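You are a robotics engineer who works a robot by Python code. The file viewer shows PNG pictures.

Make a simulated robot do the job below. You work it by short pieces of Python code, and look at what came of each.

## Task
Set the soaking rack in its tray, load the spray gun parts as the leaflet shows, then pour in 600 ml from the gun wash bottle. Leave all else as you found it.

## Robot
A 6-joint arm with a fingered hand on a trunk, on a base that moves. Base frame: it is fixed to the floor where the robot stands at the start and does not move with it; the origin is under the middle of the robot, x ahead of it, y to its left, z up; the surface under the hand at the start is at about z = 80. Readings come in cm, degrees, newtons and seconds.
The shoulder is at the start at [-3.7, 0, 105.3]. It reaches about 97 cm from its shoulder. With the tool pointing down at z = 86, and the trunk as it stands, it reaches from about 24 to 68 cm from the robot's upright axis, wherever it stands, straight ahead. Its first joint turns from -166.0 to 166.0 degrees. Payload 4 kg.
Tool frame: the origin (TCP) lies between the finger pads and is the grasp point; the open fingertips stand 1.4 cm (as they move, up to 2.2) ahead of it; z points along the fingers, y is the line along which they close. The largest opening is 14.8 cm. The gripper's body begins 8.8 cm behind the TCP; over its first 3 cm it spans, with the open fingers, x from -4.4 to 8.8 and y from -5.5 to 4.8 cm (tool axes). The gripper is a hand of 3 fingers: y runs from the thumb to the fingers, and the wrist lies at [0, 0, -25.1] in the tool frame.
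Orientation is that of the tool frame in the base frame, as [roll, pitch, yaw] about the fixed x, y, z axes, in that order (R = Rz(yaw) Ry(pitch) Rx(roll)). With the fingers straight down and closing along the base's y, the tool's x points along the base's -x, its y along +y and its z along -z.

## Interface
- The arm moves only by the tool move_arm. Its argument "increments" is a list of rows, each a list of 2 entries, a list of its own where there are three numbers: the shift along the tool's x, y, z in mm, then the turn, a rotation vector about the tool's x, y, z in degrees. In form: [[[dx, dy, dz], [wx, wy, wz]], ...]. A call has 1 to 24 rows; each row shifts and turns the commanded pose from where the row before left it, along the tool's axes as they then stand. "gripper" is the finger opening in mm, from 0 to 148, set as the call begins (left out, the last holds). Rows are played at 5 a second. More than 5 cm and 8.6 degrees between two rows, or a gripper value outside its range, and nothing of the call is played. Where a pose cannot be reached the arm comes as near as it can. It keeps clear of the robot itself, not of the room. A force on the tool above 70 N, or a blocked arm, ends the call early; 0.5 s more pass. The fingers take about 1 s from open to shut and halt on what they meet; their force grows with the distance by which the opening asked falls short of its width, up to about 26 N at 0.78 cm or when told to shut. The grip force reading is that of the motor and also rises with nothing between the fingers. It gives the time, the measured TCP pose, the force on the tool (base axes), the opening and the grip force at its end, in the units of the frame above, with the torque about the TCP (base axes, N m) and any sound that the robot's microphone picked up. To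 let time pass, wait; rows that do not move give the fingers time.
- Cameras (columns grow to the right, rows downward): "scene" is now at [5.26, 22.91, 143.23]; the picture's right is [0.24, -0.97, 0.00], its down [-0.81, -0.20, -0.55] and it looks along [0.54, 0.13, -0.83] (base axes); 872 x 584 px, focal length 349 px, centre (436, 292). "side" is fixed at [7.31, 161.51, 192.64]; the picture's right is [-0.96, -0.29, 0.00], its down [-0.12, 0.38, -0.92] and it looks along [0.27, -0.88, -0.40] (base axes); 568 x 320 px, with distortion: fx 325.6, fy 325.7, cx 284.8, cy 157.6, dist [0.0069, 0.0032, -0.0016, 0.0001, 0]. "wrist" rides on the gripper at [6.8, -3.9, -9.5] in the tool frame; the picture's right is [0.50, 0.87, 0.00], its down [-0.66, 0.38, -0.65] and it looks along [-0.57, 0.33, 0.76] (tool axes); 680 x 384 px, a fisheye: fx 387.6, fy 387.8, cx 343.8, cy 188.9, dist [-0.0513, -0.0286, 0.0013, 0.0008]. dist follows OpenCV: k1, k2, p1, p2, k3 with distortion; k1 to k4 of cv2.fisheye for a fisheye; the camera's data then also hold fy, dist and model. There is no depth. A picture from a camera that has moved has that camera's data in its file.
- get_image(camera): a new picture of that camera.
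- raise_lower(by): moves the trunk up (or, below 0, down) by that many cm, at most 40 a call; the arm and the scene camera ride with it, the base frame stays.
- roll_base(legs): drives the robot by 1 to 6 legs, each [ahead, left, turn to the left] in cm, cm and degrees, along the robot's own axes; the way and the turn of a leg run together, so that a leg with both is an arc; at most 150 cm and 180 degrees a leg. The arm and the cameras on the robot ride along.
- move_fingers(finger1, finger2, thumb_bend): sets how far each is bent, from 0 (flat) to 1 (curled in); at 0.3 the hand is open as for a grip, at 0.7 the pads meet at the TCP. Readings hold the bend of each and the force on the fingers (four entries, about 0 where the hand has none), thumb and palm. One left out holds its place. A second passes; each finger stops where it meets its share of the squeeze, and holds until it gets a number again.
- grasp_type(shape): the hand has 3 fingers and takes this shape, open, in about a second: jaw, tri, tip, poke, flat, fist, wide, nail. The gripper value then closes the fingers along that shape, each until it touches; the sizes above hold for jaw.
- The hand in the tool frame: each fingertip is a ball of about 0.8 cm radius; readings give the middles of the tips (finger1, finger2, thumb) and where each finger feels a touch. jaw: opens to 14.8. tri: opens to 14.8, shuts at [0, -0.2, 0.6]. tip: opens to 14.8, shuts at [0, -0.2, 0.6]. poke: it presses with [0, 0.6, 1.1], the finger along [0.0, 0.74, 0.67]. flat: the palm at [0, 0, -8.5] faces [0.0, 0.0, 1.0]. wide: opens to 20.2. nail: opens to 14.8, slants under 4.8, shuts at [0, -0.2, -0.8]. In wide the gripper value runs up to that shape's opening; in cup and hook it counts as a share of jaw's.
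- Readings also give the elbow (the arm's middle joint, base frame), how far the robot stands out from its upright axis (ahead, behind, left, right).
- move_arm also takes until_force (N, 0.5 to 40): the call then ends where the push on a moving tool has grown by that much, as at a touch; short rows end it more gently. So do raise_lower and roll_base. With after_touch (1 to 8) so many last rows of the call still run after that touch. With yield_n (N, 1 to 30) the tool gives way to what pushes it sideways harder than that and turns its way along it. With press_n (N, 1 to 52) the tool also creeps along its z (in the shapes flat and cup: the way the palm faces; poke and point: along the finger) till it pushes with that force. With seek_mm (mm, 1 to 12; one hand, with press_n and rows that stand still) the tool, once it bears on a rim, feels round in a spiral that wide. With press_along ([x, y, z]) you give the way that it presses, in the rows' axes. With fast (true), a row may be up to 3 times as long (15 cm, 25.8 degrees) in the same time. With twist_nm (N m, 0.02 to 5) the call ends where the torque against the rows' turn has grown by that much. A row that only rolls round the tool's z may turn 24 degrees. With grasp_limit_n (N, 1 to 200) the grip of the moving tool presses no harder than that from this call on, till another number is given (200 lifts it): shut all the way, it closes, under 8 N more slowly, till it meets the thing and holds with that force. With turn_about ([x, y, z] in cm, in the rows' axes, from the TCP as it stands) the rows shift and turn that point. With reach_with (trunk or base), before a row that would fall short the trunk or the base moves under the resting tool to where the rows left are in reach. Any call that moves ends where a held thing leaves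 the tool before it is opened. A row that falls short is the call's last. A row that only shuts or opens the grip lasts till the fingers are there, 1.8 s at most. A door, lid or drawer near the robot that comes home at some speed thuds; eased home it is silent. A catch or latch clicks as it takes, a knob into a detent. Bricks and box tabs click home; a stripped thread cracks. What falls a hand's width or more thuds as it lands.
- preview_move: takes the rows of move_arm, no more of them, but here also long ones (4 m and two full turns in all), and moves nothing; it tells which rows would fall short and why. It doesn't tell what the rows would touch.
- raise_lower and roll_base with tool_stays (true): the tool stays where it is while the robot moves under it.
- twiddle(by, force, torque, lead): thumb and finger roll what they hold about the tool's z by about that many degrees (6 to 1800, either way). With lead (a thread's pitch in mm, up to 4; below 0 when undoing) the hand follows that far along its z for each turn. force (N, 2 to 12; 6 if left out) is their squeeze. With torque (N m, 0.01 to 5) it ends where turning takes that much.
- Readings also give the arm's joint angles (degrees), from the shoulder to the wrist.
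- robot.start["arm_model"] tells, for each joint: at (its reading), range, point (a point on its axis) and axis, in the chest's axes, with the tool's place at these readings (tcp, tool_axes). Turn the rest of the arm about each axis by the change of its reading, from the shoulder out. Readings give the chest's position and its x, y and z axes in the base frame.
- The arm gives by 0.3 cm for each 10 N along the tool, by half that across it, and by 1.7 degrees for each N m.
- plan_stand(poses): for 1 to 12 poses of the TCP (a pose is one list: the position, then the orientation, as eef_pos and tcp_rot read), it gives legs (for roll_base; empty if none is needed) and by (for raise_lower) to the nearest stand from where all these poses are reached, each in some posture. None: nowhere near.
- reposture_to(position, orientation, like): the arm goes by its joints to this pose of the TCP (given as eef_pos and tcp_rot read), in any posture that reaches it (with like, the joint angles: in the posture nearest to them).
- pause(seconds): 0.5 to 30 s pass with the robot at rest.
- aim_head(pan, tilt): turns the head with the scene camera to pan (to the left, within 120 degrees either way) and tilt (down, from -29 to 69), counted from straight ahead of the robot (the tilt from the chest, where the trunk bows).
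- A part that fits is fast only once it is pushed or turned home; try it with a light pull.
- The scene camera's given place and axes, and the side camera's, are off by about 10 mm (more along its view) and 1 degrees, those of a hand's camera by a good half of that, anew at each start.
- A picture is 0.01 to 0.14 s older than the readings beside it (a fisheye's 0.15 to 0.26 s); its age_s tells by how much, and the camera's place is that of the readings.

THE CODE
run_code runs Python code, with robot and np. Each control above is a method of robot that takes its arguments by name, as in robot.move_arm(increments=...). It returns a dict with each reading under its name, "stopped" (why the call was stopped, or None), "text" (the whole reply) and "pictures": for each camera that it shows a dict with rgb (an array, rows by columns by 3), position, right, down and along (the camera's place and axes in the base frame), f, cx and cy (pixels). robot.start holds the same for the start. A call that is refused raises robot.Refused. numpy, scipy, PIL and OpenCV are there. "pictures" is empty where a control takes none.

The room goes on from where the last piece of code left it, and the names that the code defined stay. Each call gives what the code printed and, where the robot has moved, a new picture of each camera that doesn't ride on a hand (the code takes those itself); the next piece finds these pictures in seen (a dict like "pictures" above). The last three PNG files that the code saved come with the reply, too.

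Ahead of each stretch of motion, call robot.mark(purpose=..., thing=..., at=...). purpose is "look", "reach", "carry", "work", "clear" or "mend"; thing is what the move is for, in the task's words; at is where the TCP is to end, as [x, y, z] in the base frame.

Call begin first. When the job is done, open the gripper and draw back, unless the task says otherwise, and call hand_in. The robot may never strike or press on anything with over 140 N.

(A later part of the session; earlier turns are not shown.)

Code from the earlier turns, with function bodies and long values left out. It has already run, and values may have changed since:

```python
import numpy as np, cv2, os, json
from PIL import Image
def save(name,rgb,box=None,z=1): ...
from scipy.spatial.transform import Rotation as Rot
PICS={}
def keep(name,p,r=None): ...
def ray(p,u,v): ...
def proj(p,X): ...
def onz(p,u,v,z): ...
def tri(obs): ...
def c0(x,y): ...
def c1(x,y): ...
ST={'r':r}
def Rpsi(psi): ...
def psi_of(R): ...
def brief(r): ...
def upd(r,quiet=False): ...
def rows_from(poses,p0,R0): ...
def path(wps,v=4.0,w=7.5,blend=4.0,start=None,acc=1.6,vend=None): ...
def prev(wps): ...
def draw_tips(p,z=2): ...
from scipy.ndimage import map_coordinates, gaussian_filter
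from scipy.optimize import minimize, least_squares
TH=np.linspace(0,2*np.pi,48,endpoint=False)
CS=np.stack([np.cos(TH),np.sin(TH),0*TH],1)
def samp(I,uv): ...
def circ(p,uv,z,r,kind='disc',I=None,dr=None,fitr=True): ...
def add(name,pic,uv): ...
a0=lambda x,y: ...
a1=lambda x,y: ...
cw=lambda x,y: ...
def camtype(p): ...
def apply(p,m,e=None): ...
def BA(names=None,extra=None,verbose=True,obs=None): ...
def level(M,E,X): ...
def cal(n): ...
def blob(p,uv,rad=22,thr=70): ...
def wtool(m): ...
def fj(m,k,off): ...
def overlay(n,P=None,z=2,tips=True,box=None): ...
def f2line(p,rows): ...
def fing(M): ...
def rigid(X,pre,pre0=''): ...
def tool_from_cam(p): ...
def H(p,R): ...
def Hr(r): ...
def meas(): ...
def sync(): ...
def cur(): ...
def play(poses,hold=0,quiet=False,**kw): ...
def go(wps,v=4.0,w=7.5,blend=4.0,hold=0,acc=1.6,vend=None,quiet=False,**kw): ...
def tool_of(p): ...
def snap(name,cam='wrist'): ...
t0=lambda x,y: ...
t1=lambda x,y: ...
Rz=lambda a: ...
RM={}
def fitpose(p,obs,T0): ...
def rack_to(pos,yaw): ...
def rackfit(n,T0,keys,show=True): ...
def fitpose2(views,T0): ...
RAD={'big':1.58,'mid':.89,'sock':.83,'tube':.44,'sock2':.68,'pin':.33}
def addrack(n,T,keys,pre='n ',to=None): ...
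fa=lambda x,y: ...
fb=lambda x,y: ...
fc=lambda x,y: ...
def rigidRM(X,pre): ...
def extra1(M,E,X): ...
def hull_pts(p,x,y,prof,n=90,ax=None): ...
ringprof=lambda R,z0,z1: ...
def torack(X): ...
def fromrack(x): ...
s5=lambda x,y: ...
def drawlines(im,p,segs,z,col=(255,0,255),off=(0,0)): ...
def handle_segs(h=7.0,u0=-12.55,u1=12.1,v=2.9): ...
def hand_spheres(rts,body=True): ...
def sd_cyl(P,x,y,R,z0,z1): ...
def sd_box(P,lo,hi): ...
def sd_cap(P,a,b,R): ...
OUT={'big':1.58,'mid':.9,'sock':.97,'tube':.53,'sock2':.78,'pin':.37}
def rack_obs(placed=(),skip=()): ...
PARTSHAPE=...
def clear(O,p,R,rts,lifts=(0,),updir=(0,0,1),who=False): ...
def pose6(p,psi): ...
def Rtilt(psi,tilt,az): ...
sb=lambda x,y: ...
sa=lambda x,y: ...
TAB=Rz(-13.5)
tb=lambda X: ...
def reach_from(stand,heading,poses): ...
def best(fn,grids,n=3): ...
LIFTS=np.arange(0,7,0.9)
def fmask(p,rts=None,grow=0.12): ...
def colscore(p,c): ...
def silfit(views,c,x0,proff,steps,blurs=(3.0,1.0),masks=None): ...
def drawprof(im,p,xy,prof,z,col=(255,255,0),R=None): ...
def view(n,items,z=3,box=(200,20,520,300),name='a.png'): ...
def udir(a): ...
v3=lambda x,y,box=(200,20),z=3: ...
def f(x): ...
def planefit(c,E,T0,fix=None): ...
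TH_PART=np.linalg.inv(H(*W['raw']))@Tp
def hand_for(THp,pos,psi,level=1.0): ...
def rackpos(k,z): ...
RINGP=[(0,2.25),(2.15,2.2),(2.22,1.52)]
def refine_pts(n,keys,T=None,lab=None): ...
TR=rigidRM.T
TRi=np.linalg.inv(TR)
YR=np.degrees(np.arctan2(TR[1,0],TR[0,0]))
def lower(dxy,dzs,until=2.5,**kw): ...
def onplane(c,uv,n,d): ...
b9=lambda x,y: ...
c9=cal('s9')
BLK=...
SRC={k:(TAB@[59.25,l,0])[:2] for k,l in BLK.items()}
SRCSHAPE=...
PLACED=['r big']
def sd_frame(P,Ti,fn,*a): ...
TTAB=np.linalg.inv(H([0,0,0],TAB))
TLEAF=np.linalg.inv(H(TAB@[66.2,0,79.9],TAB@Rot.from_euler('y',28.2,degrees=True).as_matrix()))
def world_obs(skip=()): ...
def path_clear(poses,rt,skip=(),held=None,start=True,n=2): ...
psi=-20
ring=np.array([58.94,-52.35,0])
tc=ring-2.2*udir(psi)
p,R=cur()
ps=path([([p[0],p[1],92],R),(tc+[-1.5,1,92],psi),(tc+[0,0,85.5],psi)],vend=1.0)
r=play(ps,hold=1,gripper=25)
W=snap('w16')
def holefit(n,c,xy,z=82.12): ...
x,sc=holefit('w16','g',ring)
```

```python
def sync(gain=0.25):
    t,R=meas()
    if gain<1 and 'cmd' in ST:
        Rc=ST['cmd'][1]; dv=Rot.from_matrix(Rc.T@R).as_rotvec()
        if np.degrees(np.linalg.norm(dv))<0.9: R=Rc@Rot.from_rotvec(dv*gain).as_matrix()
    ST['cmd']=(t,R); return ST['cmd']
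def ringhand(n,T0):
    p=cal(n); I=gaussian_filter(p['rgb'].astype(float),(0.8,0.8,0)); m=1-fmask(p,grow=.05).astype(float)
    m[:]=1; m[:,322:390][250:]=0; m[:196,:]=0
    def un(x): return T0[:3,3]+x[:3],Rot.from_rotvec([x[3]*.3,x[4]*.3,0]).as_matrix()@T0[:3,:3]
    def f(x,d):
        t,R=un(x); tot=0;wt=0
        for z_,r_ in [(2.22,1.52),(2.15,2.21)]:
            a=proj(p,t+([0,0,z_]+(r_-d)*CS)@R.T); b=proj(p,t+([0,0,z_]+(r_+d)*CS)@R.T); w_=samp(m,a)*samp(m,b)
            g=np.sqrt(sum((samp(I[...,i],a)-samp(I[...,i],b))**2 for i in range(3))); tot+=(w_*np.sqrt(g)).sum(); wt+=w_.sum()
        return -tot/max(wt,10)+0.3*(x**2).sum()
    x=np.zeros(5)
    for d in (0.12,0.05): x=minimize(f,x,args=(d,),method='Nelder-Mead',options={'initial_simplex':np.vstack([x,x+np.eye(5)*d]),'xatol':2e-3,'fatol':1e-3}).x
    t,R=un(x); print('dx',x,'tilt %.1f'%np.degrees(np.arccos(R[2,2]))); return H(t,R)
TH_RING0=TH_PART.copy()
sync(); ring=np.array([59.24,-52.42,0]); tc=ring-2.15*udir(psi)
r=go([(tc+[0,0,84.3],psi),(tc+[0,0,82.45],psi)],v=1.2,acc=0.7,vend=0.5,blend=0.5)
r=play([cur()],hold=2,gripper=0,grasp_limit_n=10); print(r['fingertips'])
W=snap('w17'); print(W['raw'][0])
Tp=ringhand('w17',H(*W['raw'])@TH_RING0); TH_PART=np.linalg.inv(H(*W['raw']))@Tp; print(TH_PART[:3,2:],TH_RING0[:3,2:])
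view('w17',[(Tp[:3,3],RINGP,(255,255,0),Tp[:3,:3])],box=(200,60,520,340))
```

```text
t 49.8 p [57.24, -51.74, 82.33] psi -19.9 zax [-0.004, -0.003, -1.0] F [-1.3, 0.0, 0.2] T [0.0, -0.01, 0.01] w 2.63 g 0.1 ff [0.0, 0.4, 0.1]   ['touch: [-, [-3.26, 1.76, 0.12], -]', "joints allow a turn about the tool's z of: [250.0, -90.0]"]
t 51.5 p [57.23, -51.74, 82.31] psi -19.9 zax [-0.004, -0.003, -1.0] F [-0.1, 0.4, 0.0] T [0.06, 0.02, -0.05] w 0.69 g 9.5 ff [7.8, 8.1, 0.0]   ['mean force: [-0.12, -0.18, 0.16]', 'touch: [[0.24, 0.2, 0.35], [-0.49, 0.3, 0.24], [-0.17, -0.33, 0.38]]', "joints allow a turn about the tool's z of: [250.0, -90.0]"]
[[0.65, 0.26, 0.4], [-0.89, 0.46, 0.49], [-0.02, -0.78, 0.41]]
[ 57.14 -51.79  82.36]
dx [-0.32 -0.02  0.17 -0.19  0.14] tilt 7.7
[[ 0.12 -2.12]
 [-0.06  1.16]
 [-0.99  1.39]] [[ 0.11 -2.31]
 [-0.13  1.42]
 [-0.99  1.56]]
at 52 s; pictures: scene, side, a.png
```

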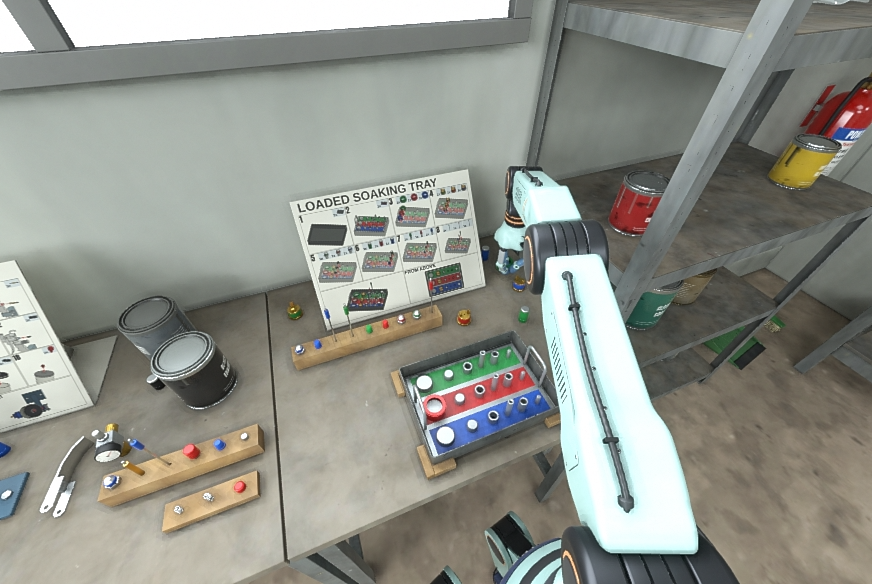

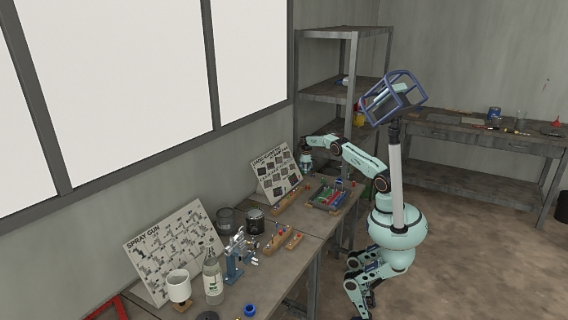

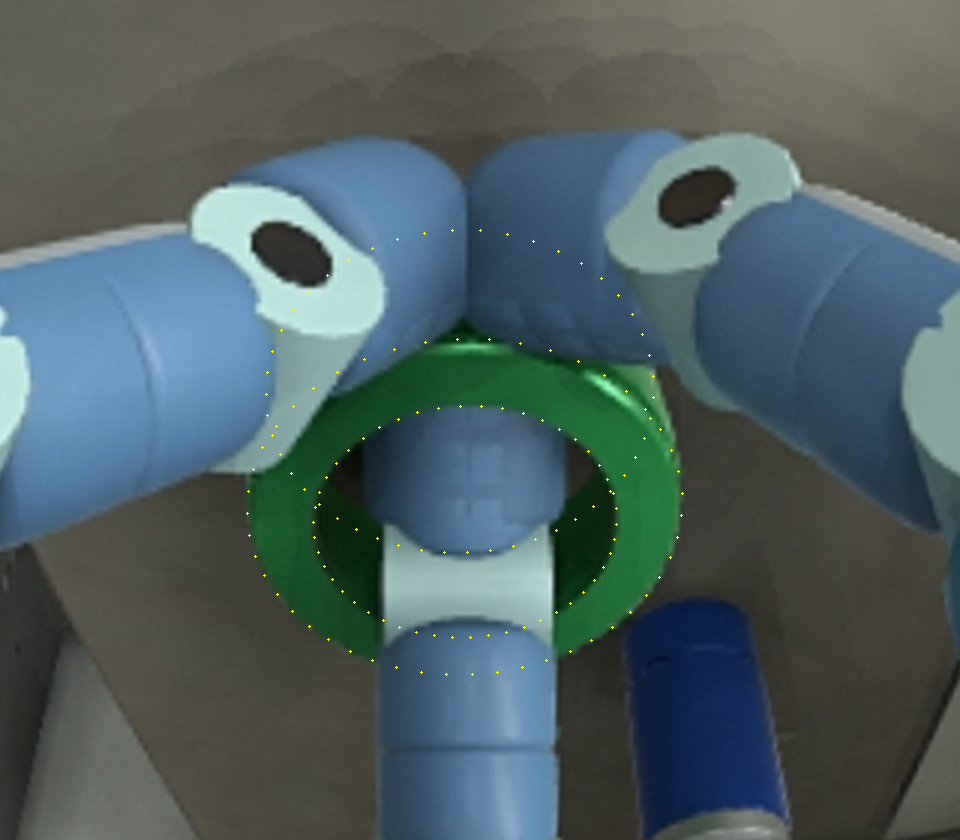

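```python
def held_spheres(THp,shape):
    P=[];Rr=[]
    for R_,z0,z1 in shape:
        rr=min(0.4,R_)
        for z in np.linspace(z0+rr*.7,z1-rr*.7,max(2,int((z1-z0)/0.6))):
            for a in (TH[::4] if R_>rr else [0]): P.append([(R_-rr)*np.cos(a),(R_-rr)*np.sin(a),z]); Rr.append(rr)
    return np.array(P)@THp[:3,:3].T+THp[:3,3],np.array(Rr)
k='g big'; psi_p=170+YR
pf,Rf=hand_for(TH_PART,rackpos(k,0.75),psi_p); pa,Ra=hand_for(TH_PART,rackpos(k,2.2),psi_p)
p,R=cur()
ps=path([([p[0]-.5,p[1],91],R),([47,-33,91.5],15),([pa[0],pa[1],91],Ra),(pa,Ra)],blend=[3.5,8,3.5],acc=1.2,vend=0.7)
print(len(ps),path_clear(ps,1.0,skip=[k],held=held_spheres(TH_PART,PARTSHAPE['big']),n=5))
robot.mark(purpose='carry',thing='green retaining ring',at=pf.tolist())
r=play(ps,hold=1)
W=snap('w18'); print(W['raw'][0],pa,r['fingertips'])
Tq=ringhand('w18',H(*W['raw'])@TH_PART); print(torack(Tq[:3,3]),RM[k])
def allpegs(): return [(rackpos(k,0)[:2],[(TR[2,3]+v[2],RAD[k.split()[1]])],(255,0,255)) for k,v in RM.items() if k not in PLACED]
view('w18',[(Tq[:3,3],RINGP,(255,255,0),Tq[:3,:3])]+allpegs(),z=2,box=(0,0,680,384))
```

```text
20 [(0.92, 'wall+v', 'held', np.float64(0.96)), (1.29, 'part r big 0', 'held', np.float64(0.98)), (1.52, 'wall-u', 'held', np.float64(0.96)), (1.58, 'g mid', 'th', np.float64(0.98)), (1.6, 'table', 'held', np.float64(0.0))]
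t 55.9 p [40.17, -15.42, 84.77] psi 65.7 zax [-0.068, -0.121, -0.99] F [0.3, 0.2, 0.0] T [-0.01, 0.06, -0.01] w 0.68 g 7.0 ff [4.9, 6.4, 0.0]   ['touch: [[0.2, 0.25, 0.34], [-0.48, 0.33, 0.34], [-0.1, -0.27, 0.37]]', "joints allow a turn about the tool's z of: [290.0, -50.0]"]
[ 40.21 -15.5   84.7 ] [ 40.34 -15.33  84.79] [[0.65, 0.26, 0.4], [-0.84, 0.56, 0.47], [-0.02, -0.78, 0.41]]
dx [ 0.07  0.05 -0.09 -0.01 -0.09] tilt 1.3
[-9.58  5.78  2.02] [-9.71  5.81  1.2 ]
at 56 s; pictures: scene, side, a.png
```

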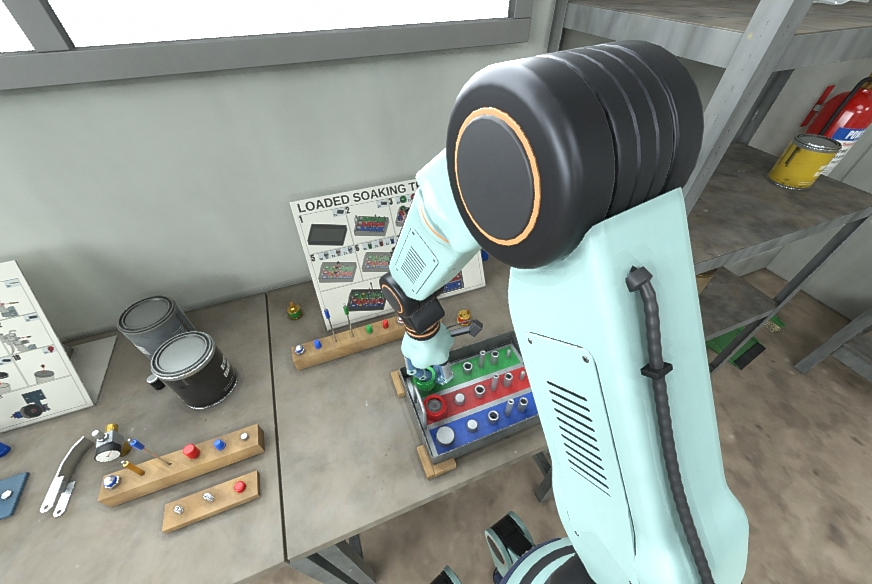

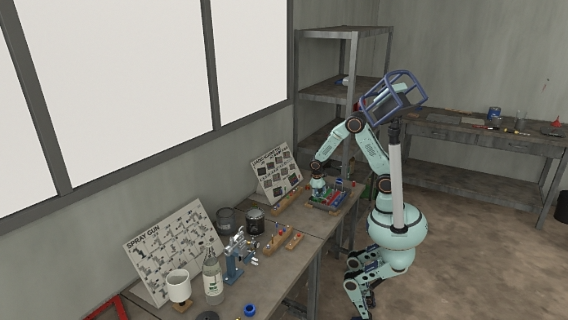

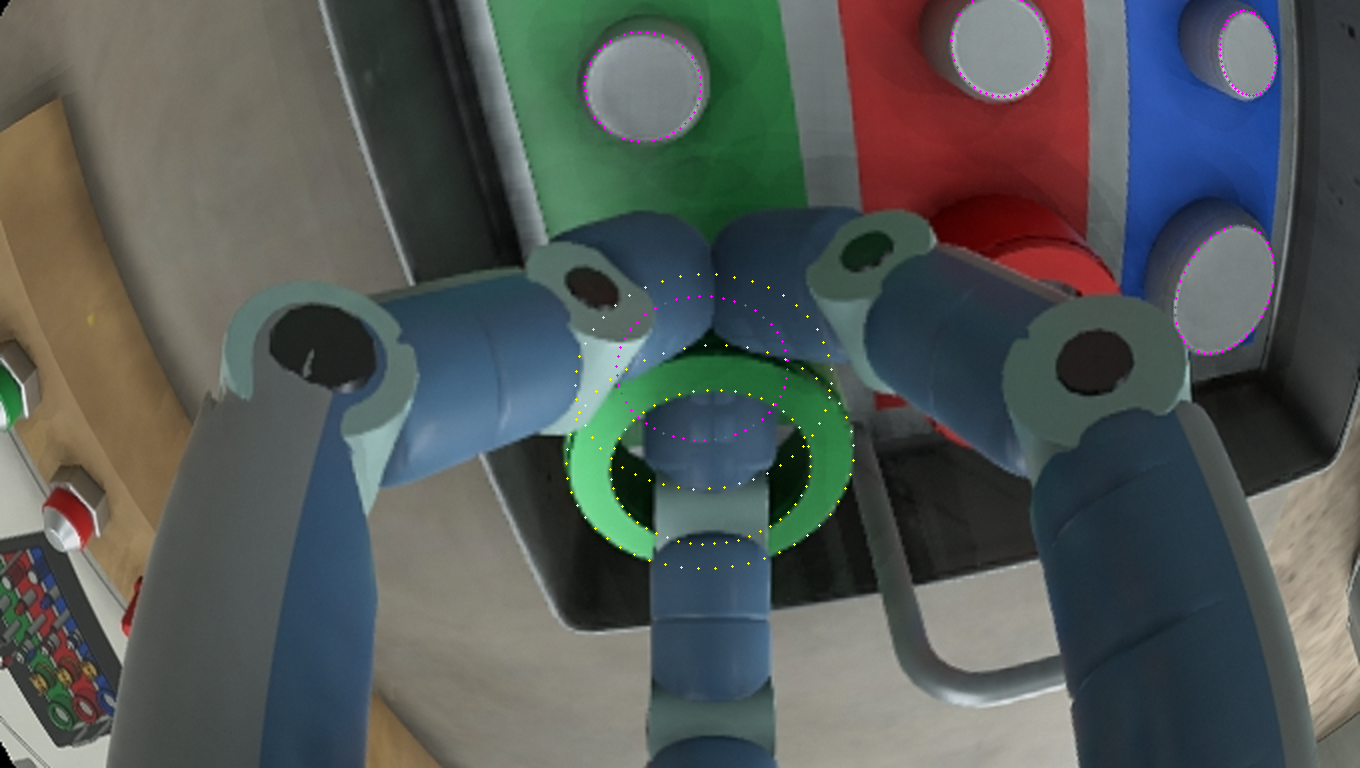

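```python
ob=refine_pts('w18',['g mid','r mid','b mid','b big'])
for k_,uv in ob.items(): add('n '+k_,'w18',uv)
def ring_down(k,Tq,psi_p,nm):
    sync(); d=rackpos(k,0)-Tq[:3,3]; h=torack(Tq[:3,3])[2]
    r=lower(d,[h-x for x in (1.7,1.35,1.1,0.95,0.8,0.68,0.56,0.45,0.35)])
    W=snap(nm+'a'); z=torack((H(*W['raw'])@TH_PART)[:3,3]); print('ring bottom',z)
    if z[2]>1.05: return
    robot.mark(purpose='clear',thing={'g':'green','b':'blue'}[k[0]]+' retaining ring',at=(cur()[0]+[0,0,8]).tolist())
    p,R=cur(); f2d=udir(psi_p)
    r=play([(p+f2d*a+[0,0,b],R) for a,b in [(0,0.1),(0.05,0.2),(0.25,0.35),(0.5,0.55),(0.7,0.85),(0.8,1.3),(0.8,1.9),(0.8,2.6)]],hold=0,gripper=21)
    W=snap(nm); view(nm,[(rackpos(k,0),RINGP,(255,255,0),np.eye(3))],box=(200,40,520,320))
ring_down(k,Tq,psi_p,'w19')
```

```text
g mid [1.6 0.7] 0.91 8.2 [-0.03  0.04]
r mid [0.3 1. ] 0.92 8.6 [0.   0.04]
b mid [-0.2  1.3] 0.92 8.5 [0.03 0.05]
b big [-0.3  0.4] 1.61 7.1 [0.02 0.01]
t 58.0 p [40.22, -15.32, 83.42] psi 65.8 zax [-0.066, -0.12, -0.991] F [0.2, -0.4, 0.6] T [0.0, -0.03, 0.04] w 0.62 g 8.7 ff [5.8, 10.1, 0.1] STOP stopped in row 8: the force on the tool changed by as much as was asked; the commanded pose now lies on the row's line, as far along as the tool got ['touch: [[0.13, 0.21, 0.43], [-0.43, 0.17, 0.52], [-0.12, -0.29, 0.33]]', "joints allow a turn about the tool's z of: [290.0, -50.0]", "stopped in row 8: the force on the tool changed by as much as was asked; the commanded pose now lies on the row's line, as far along as the tool got"]
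ring bottom [-9.66  5.71  0.92]
t 60.0 p [40.6, -14.49, 85.97] psi 65.8 zax [-0.066, -0.12, -0.991] F [-0.4, 0.0, 1.2] T [0.02, -0.02, 0.0] w 2.19 g 0.1 ff [0.0, 0.0, 0.0]   ["joints allow a turn about the tool's z of: [290.0, -50.0]"]
at 60 s; pictures: scene, side, a.png
```

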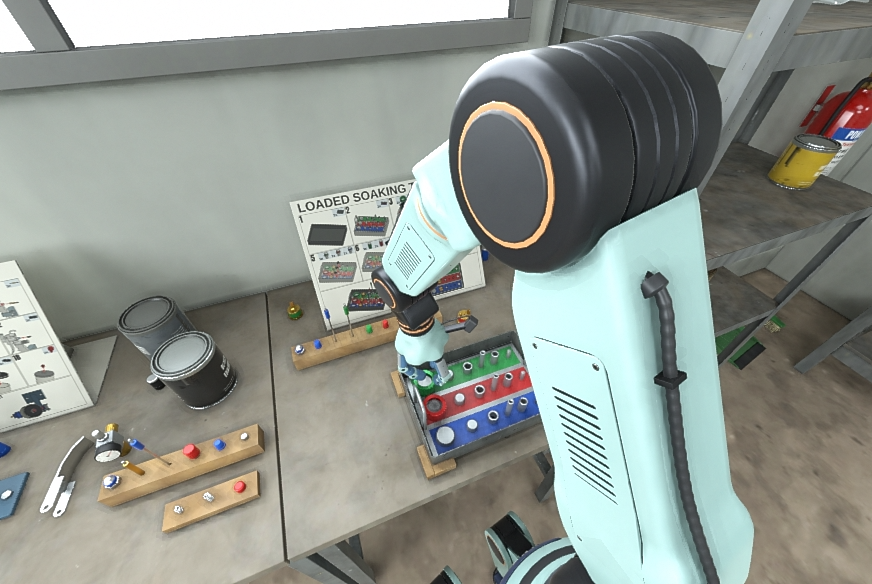

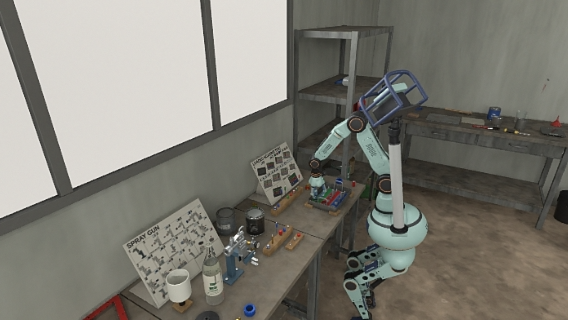

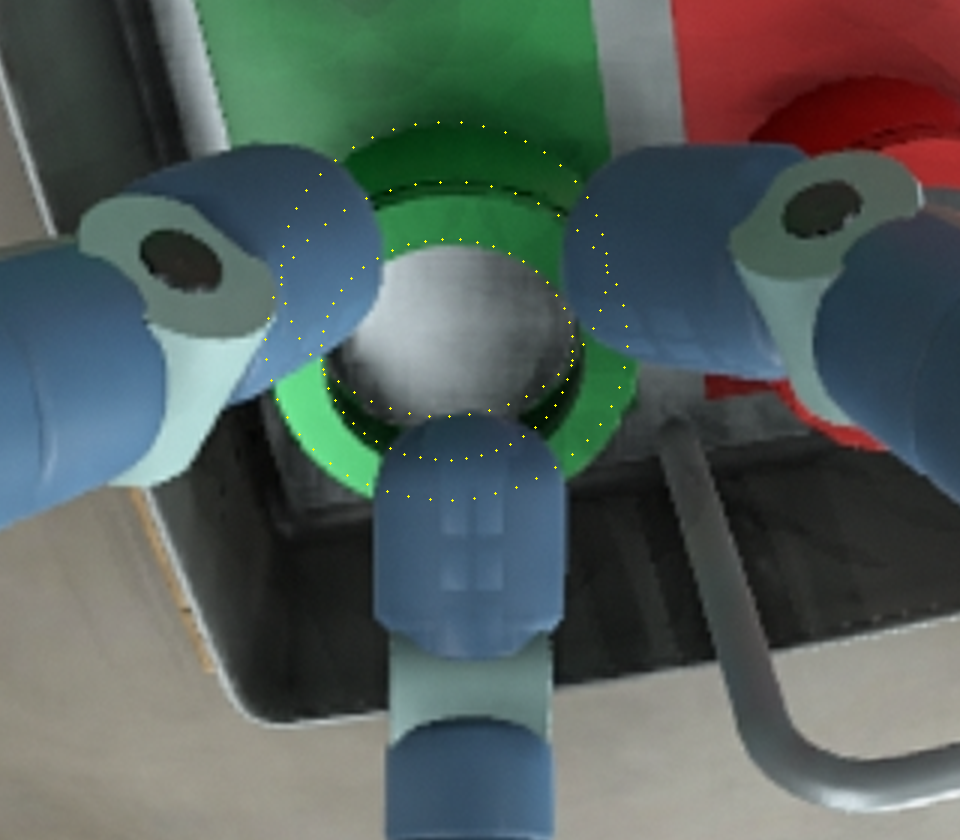

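```python
PLACED.append('g big')
psi=25; ring=np.array([31.35,-46.3,0]); tc=ring-2.15*udir(psi)
p,R=cur()
ps=path([([p[0],p[1],92.5],R),(tc+[0.5,1,92.5],psi),(tc+[0,0,85.5],psi)],vend=1.0,blend=3.5)
print(len(ps),path_clear(ps,2.1,n=4))
robot.mark(purpose='reach',thing='blue retaining ring',at=[tc[0],tc[1],82.4])
r=play(ps,hold=1,gripper=25)
W=snap('w20'); print(W['raw'][0],tc,r['joint angles'])
x,sc=holefit('w20','b',ring); print(x,sc)
view('w20',[(x,[(79.95,2.24),(82.02,2.23),(82.12,1.52)])])
```

```text
14 [(1.87, 'src b big 0', 'f2', np.float64(0.98)), (1.99, 'wall+v', 'th', np.float64(0.0)), (2.04, 'h-12_0', 'f2', np.float64(0.0)), (2.04, 'h-12_1', 'f2', np.float64(0.0))]
t 63.2 p [29.35, -47.34, 85.58] psi 25.3 zax [-0.002, 0.0, -1.0] F [-0.1, 0.6, 0.2] T [-0.01, 0.0, -0.02] w 2.6 g 0.1 ff [0.1, 0.0, 0.0]   ["joints allow a turn about the tool's z of: [320.0, -20.0]"]
[ 29.34 -47.26  85.48] [ 29.4  -47.21   0.  ] [53.8, 25.6, 0.0, 109.3, 12.8, 39.8, -148.5]
[ 31.28 -46.37] 9.747688921407809
at 63 s; pictures: scene, side, a.png
```

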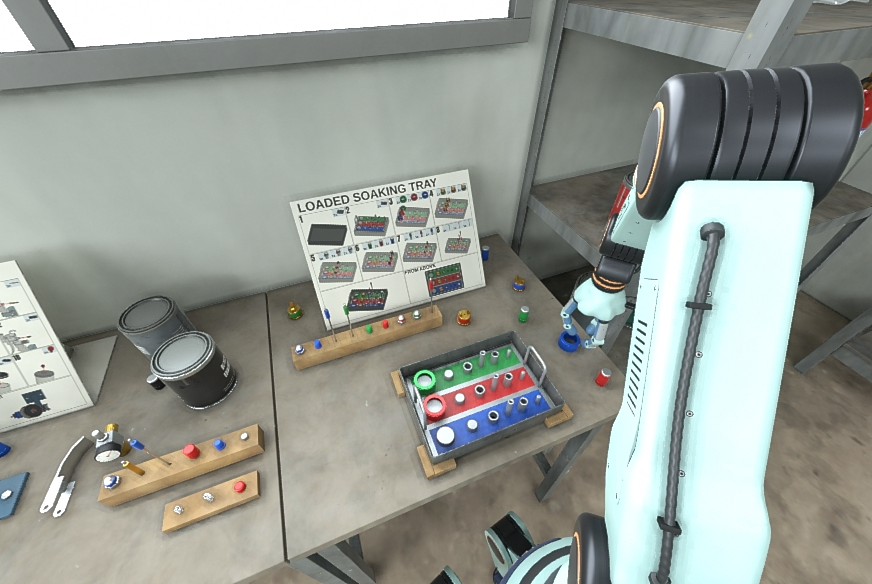

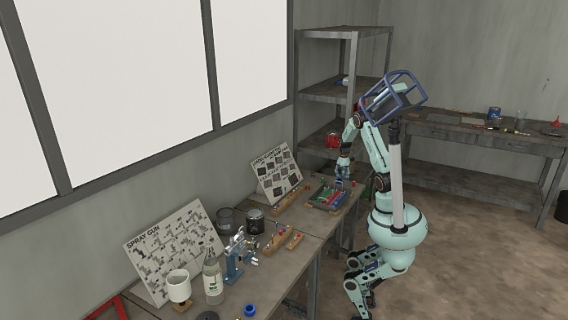

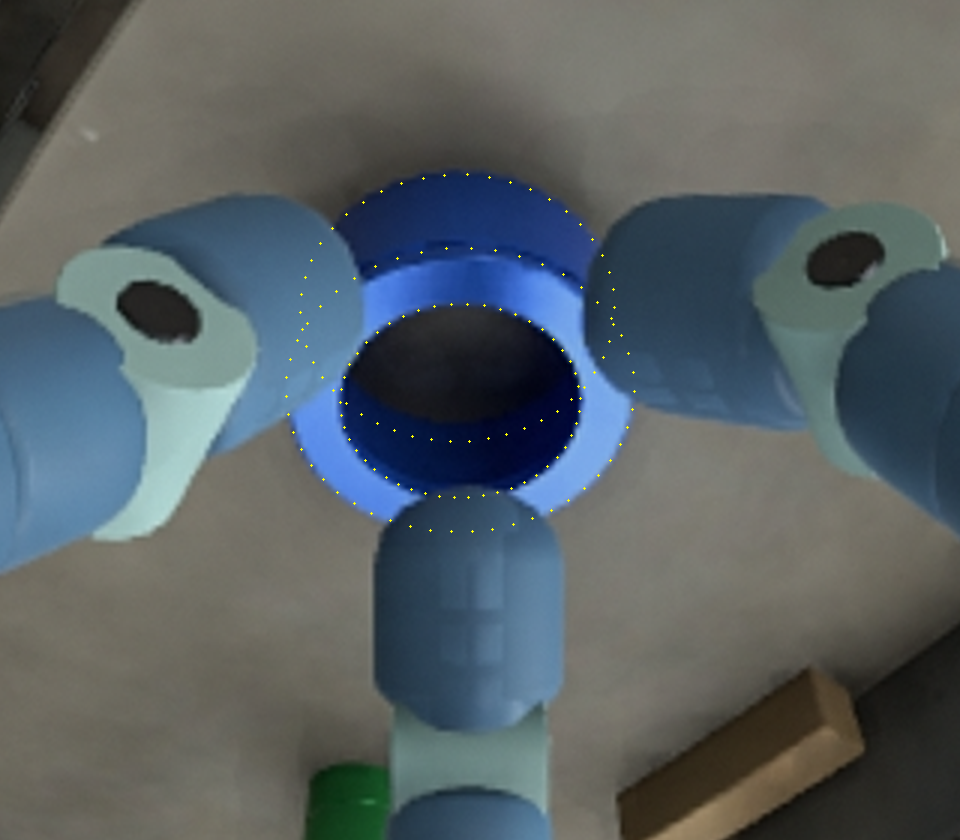

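```python
sync(); ring=np.array([x[0],x[1],0]); tc=ring-2.15*udir(psi)
r=go([(tc+[0,0,84.3],psi),(tc+[0,0,82.42],psi)],v=1.2,acc=0.7,vend=0.5,blend=0.5)
r=play([cur()],hold=2,gripper=0,grasp_limit_n=10); print(r['fingertips'])
W=snap('w21'); print(W['raw'][0])
Tp=ringhand('w21',H(*W['raw'])@TH_PART); TH_PART=np.linalg.inv(H(*W['raw']))@Tp; print(TH_PART[:3,2:])
view('w21',[(Tp[:3,3],RINGP,(255,255,0),Tp[:3,:3])],box=(200,60,520,340),z=2)
k='b big'; psi_p=196+YR
pf,Rf=hand_for(TH_PART,rackpos(k,0.75),psi_p); pa,Ra=hand_for(TH_PART,rackpos(k,2.2),psi_p)
p,R=cur()
ps=path([([p[0]+.3,p[1],92.5],R),([33,-30,92.5],55),([pa[0],pa[1],92],Ra),(pa,Ra)],blend=[3.5,8,3.5],acc=1.2,vend=0.7)
print(len(ps),path_clear(ps,1.0,skip=[k],held=held_spheres(TH_PART,PARTSHAPE['big']),n=5))
print(robot.preview_move(increments=rows_from(ps+[(pf,Rf)],*cur()))['text'])
```

```text
t 64.5 p [29.41, -47.27, 82.47] psi 25.3 zax [-0.002, 0.0, -1.0] F [-0.3, -1.0, 0.6] T [0.01, -0.02, 0.02] w 2.6 g 0.0 ff [0.1, 1.2, 0.0]   ['touch: [-, [-3.07, 1.87, 0.18], -]', "joints allow a turn about the tool's z of: [320.0, -20.0]"]
t 66.3 p [29.42, -47.27, 82.42] psi 25.3 zax [-0.002, -0.002, -1.0] F [0.2, -0.1, -1.2] T [0.02, 0.01, -0.02] w 0.83 g 6.8 ff [4.5, 6.5, 0.1]   ['mean force: [-0.07, -0.08, 0.38]', 'touch: [[0.13, 0.33, 0.33], [-0.46, 0.19, 0.27], [-0.32, -0.53, 0.41]]', "joints allow a turn about the tool's z of: [320.0, -20.0]"]
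[[0.74, 0.3, 0.41], [-0.79, 0.43, 0.45], [0.03, -0.93, 0.31]]
[ 29.34 -47.26  82.44]
dx [-0.04 -0.18 -0.07 -0.35 -0.04] tilt 8.5
[[ 0.14 -2.09]
 [ 0.04  0.98]
 [-0.99  1.46]]
18 [(1.07, 'wall-v', 'held', np.float64(0.96)), (1.3, 'part r big 0', 'held', np.float64(0.98)), (1.46, 'table', 'held', np.float64(0.0)), (1.52, 'wall-u', 'held', np.float64(0.96)), (1.66, 'b mid', 'f1', np.float64(0.98))]
every row is in reach
fingertips at the last pose, as now bent (base frame): [[29.5, -13.1, 83.0], [30.1, -11.7, 82.7], [30.9, -13.0, 82.9]]
at 66 s; pictures: scene, side, a.png
```

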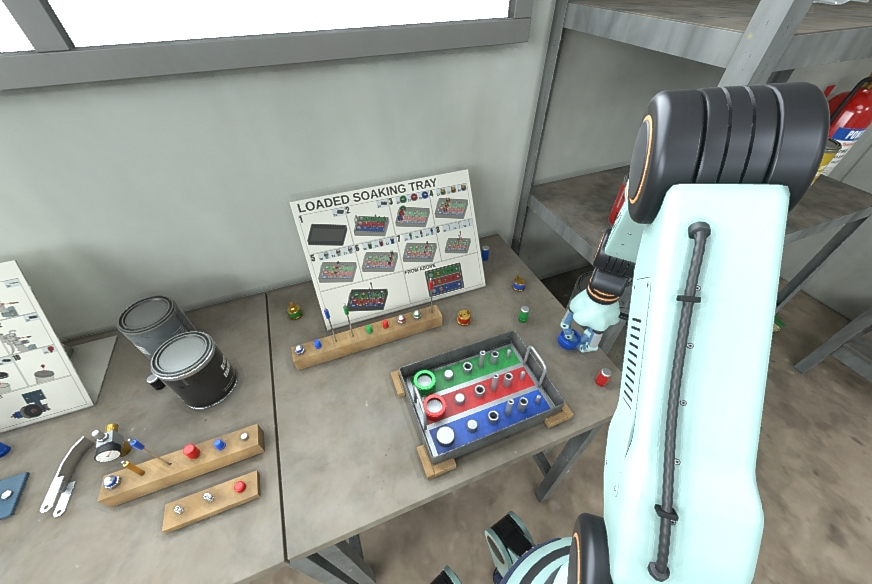

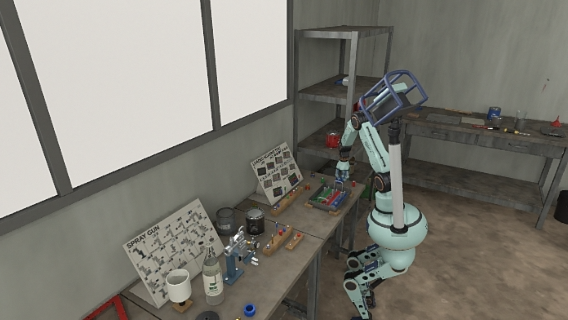

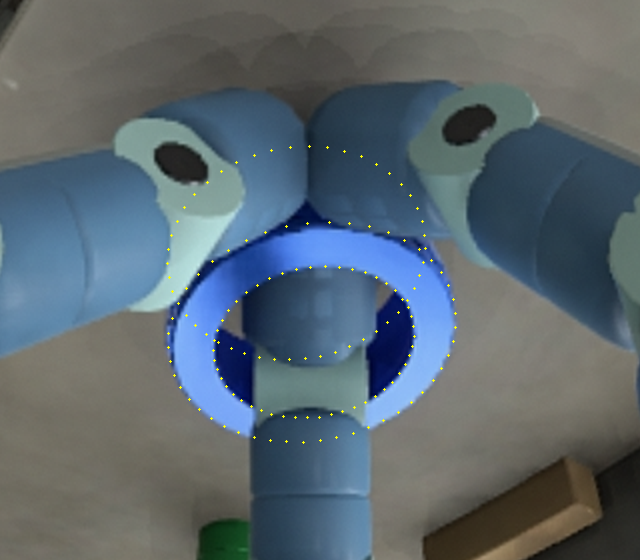

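```python
robot.mark(purpose='carry',thing='blue retaining ring',at=pf.tolist())
r=play(ps,hold=1)
W=snap('w22'); print(W['raw'][0],pa,r['fingertips'],r['joint angles'])
Tq=ringhand('w22',H(*W['raw'])@TH_PART); print(torack(Tq[:3,3]),RM[k],TR[:3,:3].T@Tq[:3,2])
view('w22',[(Tq[:3,3],RINGP,(255,255,0),Tq[:3,:3])]+allpegs(),z=2,box=(0,0,680,384))
```

```text
t 70.6 p [30.15, -12.56, 84.74] psi 92.1 zax [-0.106, -0.111, -0.988] F [0.2, 0.0, -0.4] T [-0.01, 0.02, -0.01] w 0.8 g 7.1 ff [5.2, 8.5, 0.0]   ['touch: [[0.23, 0.4, 0.42], [-0.42, 0.34, 0.28], [-0.31, -0.51, 0.4]]', "joints allow a turn about the tool's z of: [310.0, -30.0]"]
[ 30.09 -12.53  84.72] [ 30.07 -12.56  84.79] [[0.75, 0.44, 0.44], [-0.79, 0.43, 0.45], [0.03, -0.93, 0.31]] [0.5, 7.8, 0.0, 138.4, -12.5, 30.3, -141.0]
dx [ 0.07  0.05  0.01  0.07 -0.08] tilt 1.7
[-9.8  -5.75  2.14] [-9.71 -5.81  1.2 ] [ 0.02 -0.02  1.  ]
at 71 s; pictures: scene, side, a.png
```

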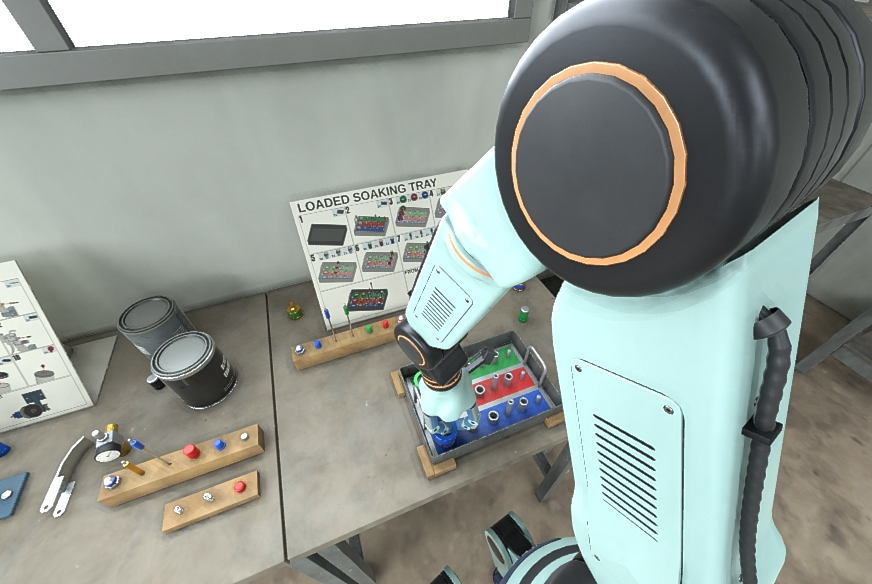

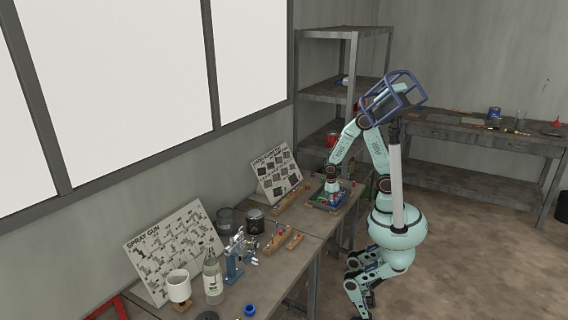

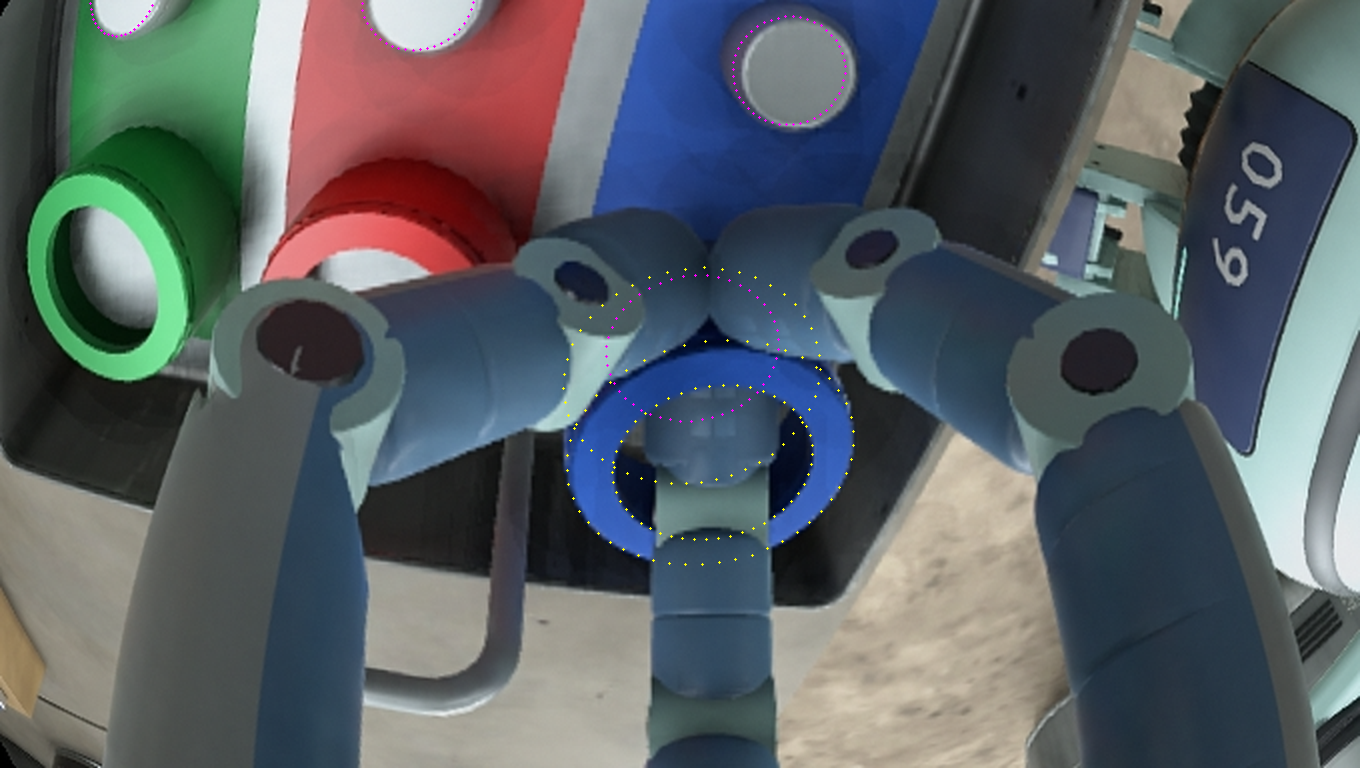

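```python
ob=refine_pts('w22',['b mid'])
add('n b mid','w22',ob['b mid'])
e=onz(cal('w22'),*ob['b mid'],rackpos('b mid',RM['b mid'][2])[2])-rackpos('b mid',RM['b mid'][2])
Tq2=Tq.copy(); Tq2[:3,3]-=e*0.8
ring_down(k,Tq2,psi_p,'w23')
```

```text
b mid [-2.5 -0.7] 0.94 4.2 [ 0.08 -0.02]
t 72.4 p [30.11, -12.58, 83.57] psi 92.0 zax [-0.107, -0.11, -0.988] F [0.5, 0.5, 0.7] T [0.02, -0.01, 0.0] w 0.85 g 7.8 ff [5.9, 10.0, 0.1] STOP stopped in row 7: the force on the tool changed by as much as was asked; the commanded pose now lies on the row's line, as far along as the tool got ['touch: [[0.18, 0.35, 0.3], [-0.47, 0.21, 0.41], [-0.28, -0.48, 0.38]]', "joints allow a turn about the tool's z of: [310.0, -30.0]", "stopped in row 7: the force on the tool changed by as much as was asked; the commanded pose now lies on the row's line, as far along as the tool got"]
ring bottom [-9.77 -5.82  0.94]
t 74.3 p [29.99, -11.89, 85.98] psi 92.0 zax [-0.106, -0.109, -0.988] F [-0.4, 0.2, 0.5] T [-0.02, -0.03, 0.04] w 2.09 g 0.1 ff [0.0, 0.1, 0.1]   ["joints allow a turn about the tool's z of: [310.0, -30.0]"]
at 74 s; pictures: scene, side, a.png
```

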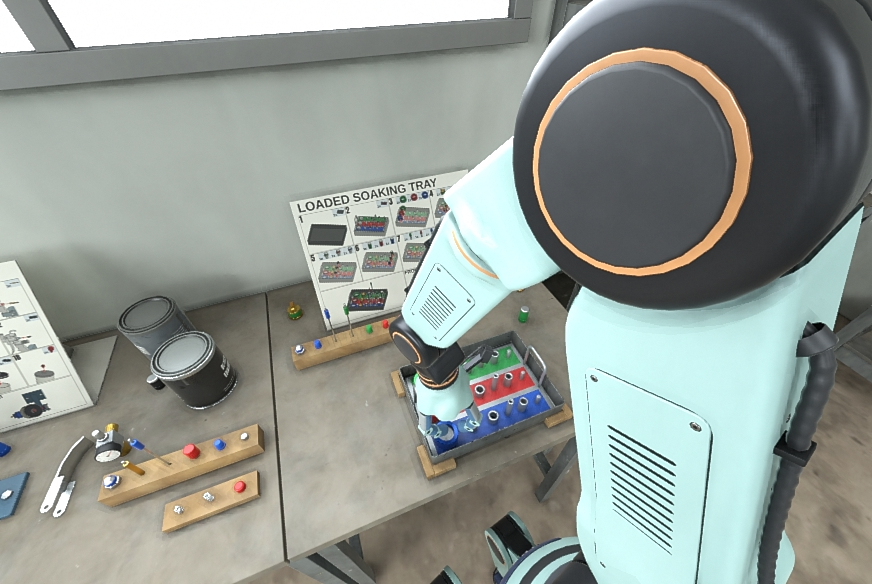

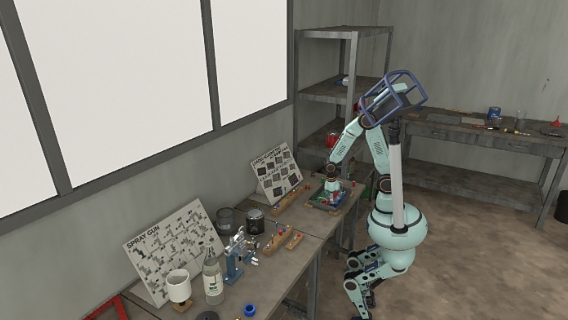

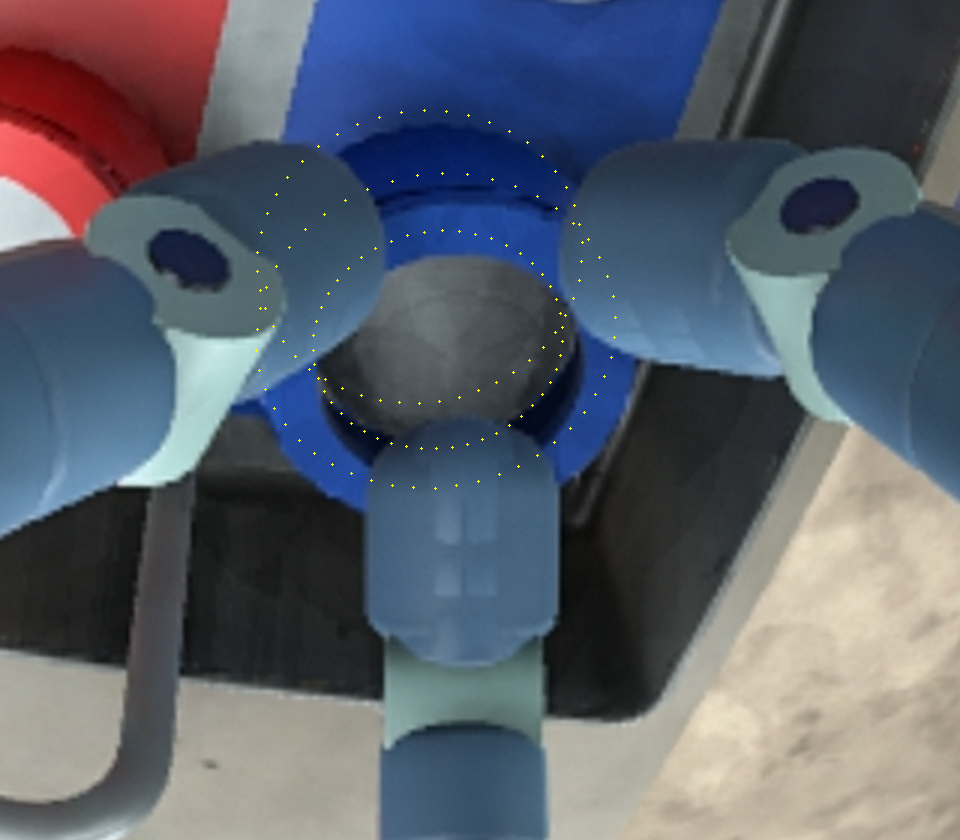

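```python
PLACED.append('b big')
bx=(200,40); c=cal('w23')
E=[(2.22,1.52,[v3(*q,bx) for q in [(455,255),(400,263),(520,268),(560,300),(581,365),(565,425),(545,447),(322,385),(335,430),(368,463)]]),
   (2.15,2.2,[v3(*q,bx) for q in [(268,405),(290,460),(325,490),(360,511),(560,487),(600,455),(628,405),(455,200)]]),
   (0,2.24,[v3(*q,bx) for q in [(445,125),(400,130),(350,152),(500,130),(545,155),(572,185)]])]
Tq=planefit(c,E,H(rackpos('b big',0.1),np.eye(3))); print(torack(Tq[:3,3]))
P=snap('s23','scene')
ims=[]
for n,X in [('s9',SRC['g mid']),('scene0',SRC['g mid']),('wrist0',SRC['g mid']),('w1',SRC['g mid']),('s9',SRC['r mid']),('scene0',SRC['r mid']),('w8',SRC['b mid']),('w9',SRC['b mid'])]:
    p_=cal(n); u=proj(p_,[*X,81.5]); s_=p_['f']/np.linalg.norm(np.array([*X,81.5])-p_['position'])*3
    im=Image.fromarray(p_['rgb']).resize((300,300),Image.LANCZOS,box=(u[0]-s_,u[1]-s_,u[0]+s_,u[1]+s_))
    if n[0]=='w': im=im.rotate(180)
    ims.append(np.array(im))
Image.fromarray(np.vstack([np.hstack(ims[:4]),np.hstack(ims[4:])])).save('a.png')
```

```text
centre [ 29.93 -10.53  81.79] axis [ 0.02 -0.    1.  ] tilt 1.2 rms 0.02763922557161469 sd [0.02 0.03 0.03 0.01 0.02]
[-9.58 -5.89  0.91]
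at 74 s; pictures: a.png
```

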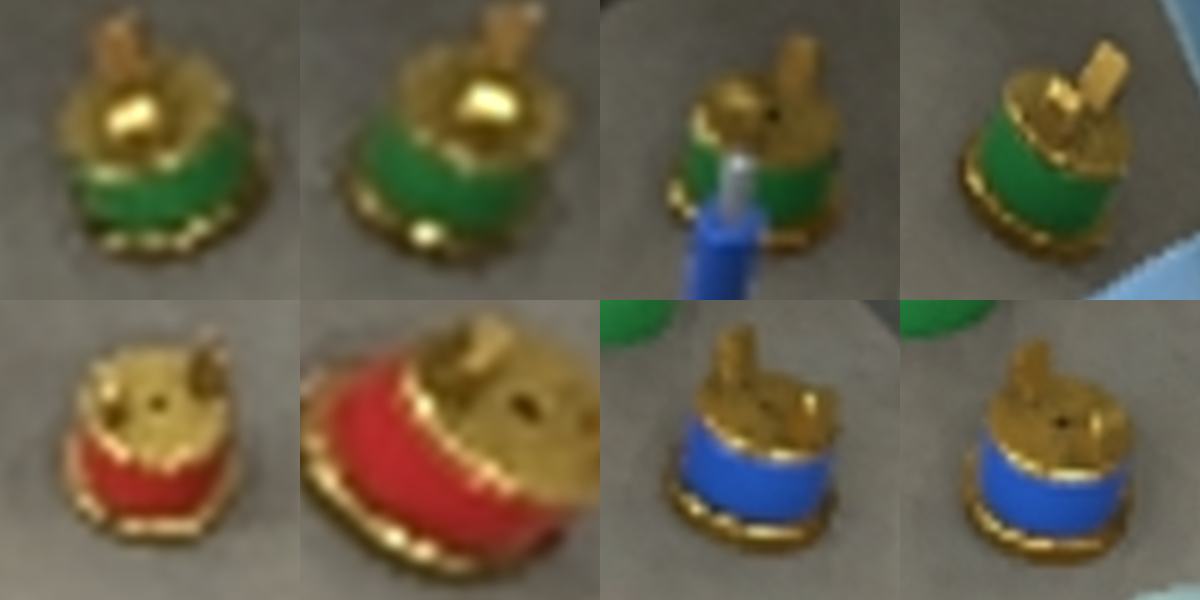

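```python
view('w23',[(Tq[:3,3],RINGP,(255,255,0),Tq[:3,:3]),(rackpos('b big',0)[:2],[(TR[2,3]+1.2,1.58),(TR[2,3]+1.03,1.75),(TR[2,3],1.75)],(255,0,255))],box=(260,60,440,240),z=5)
view('s23',[(rackpos('b big',0),RINGP,(255,255,0),np.eye(3))],box=(400,380,490,470),z=10,name='b.png')
print(cal('w23')['position'],cal('w23')['along'],PICS['w23']['raw'][0],cur()[0])
```

```text
[ 31.49 -17.42  95.19] [-0.09  0.57 -0.81] [ 30.09 -11.83  86.07] [ 30.06 -11.7   86.14]
at 74 s; pictures: a.png, b.png
```

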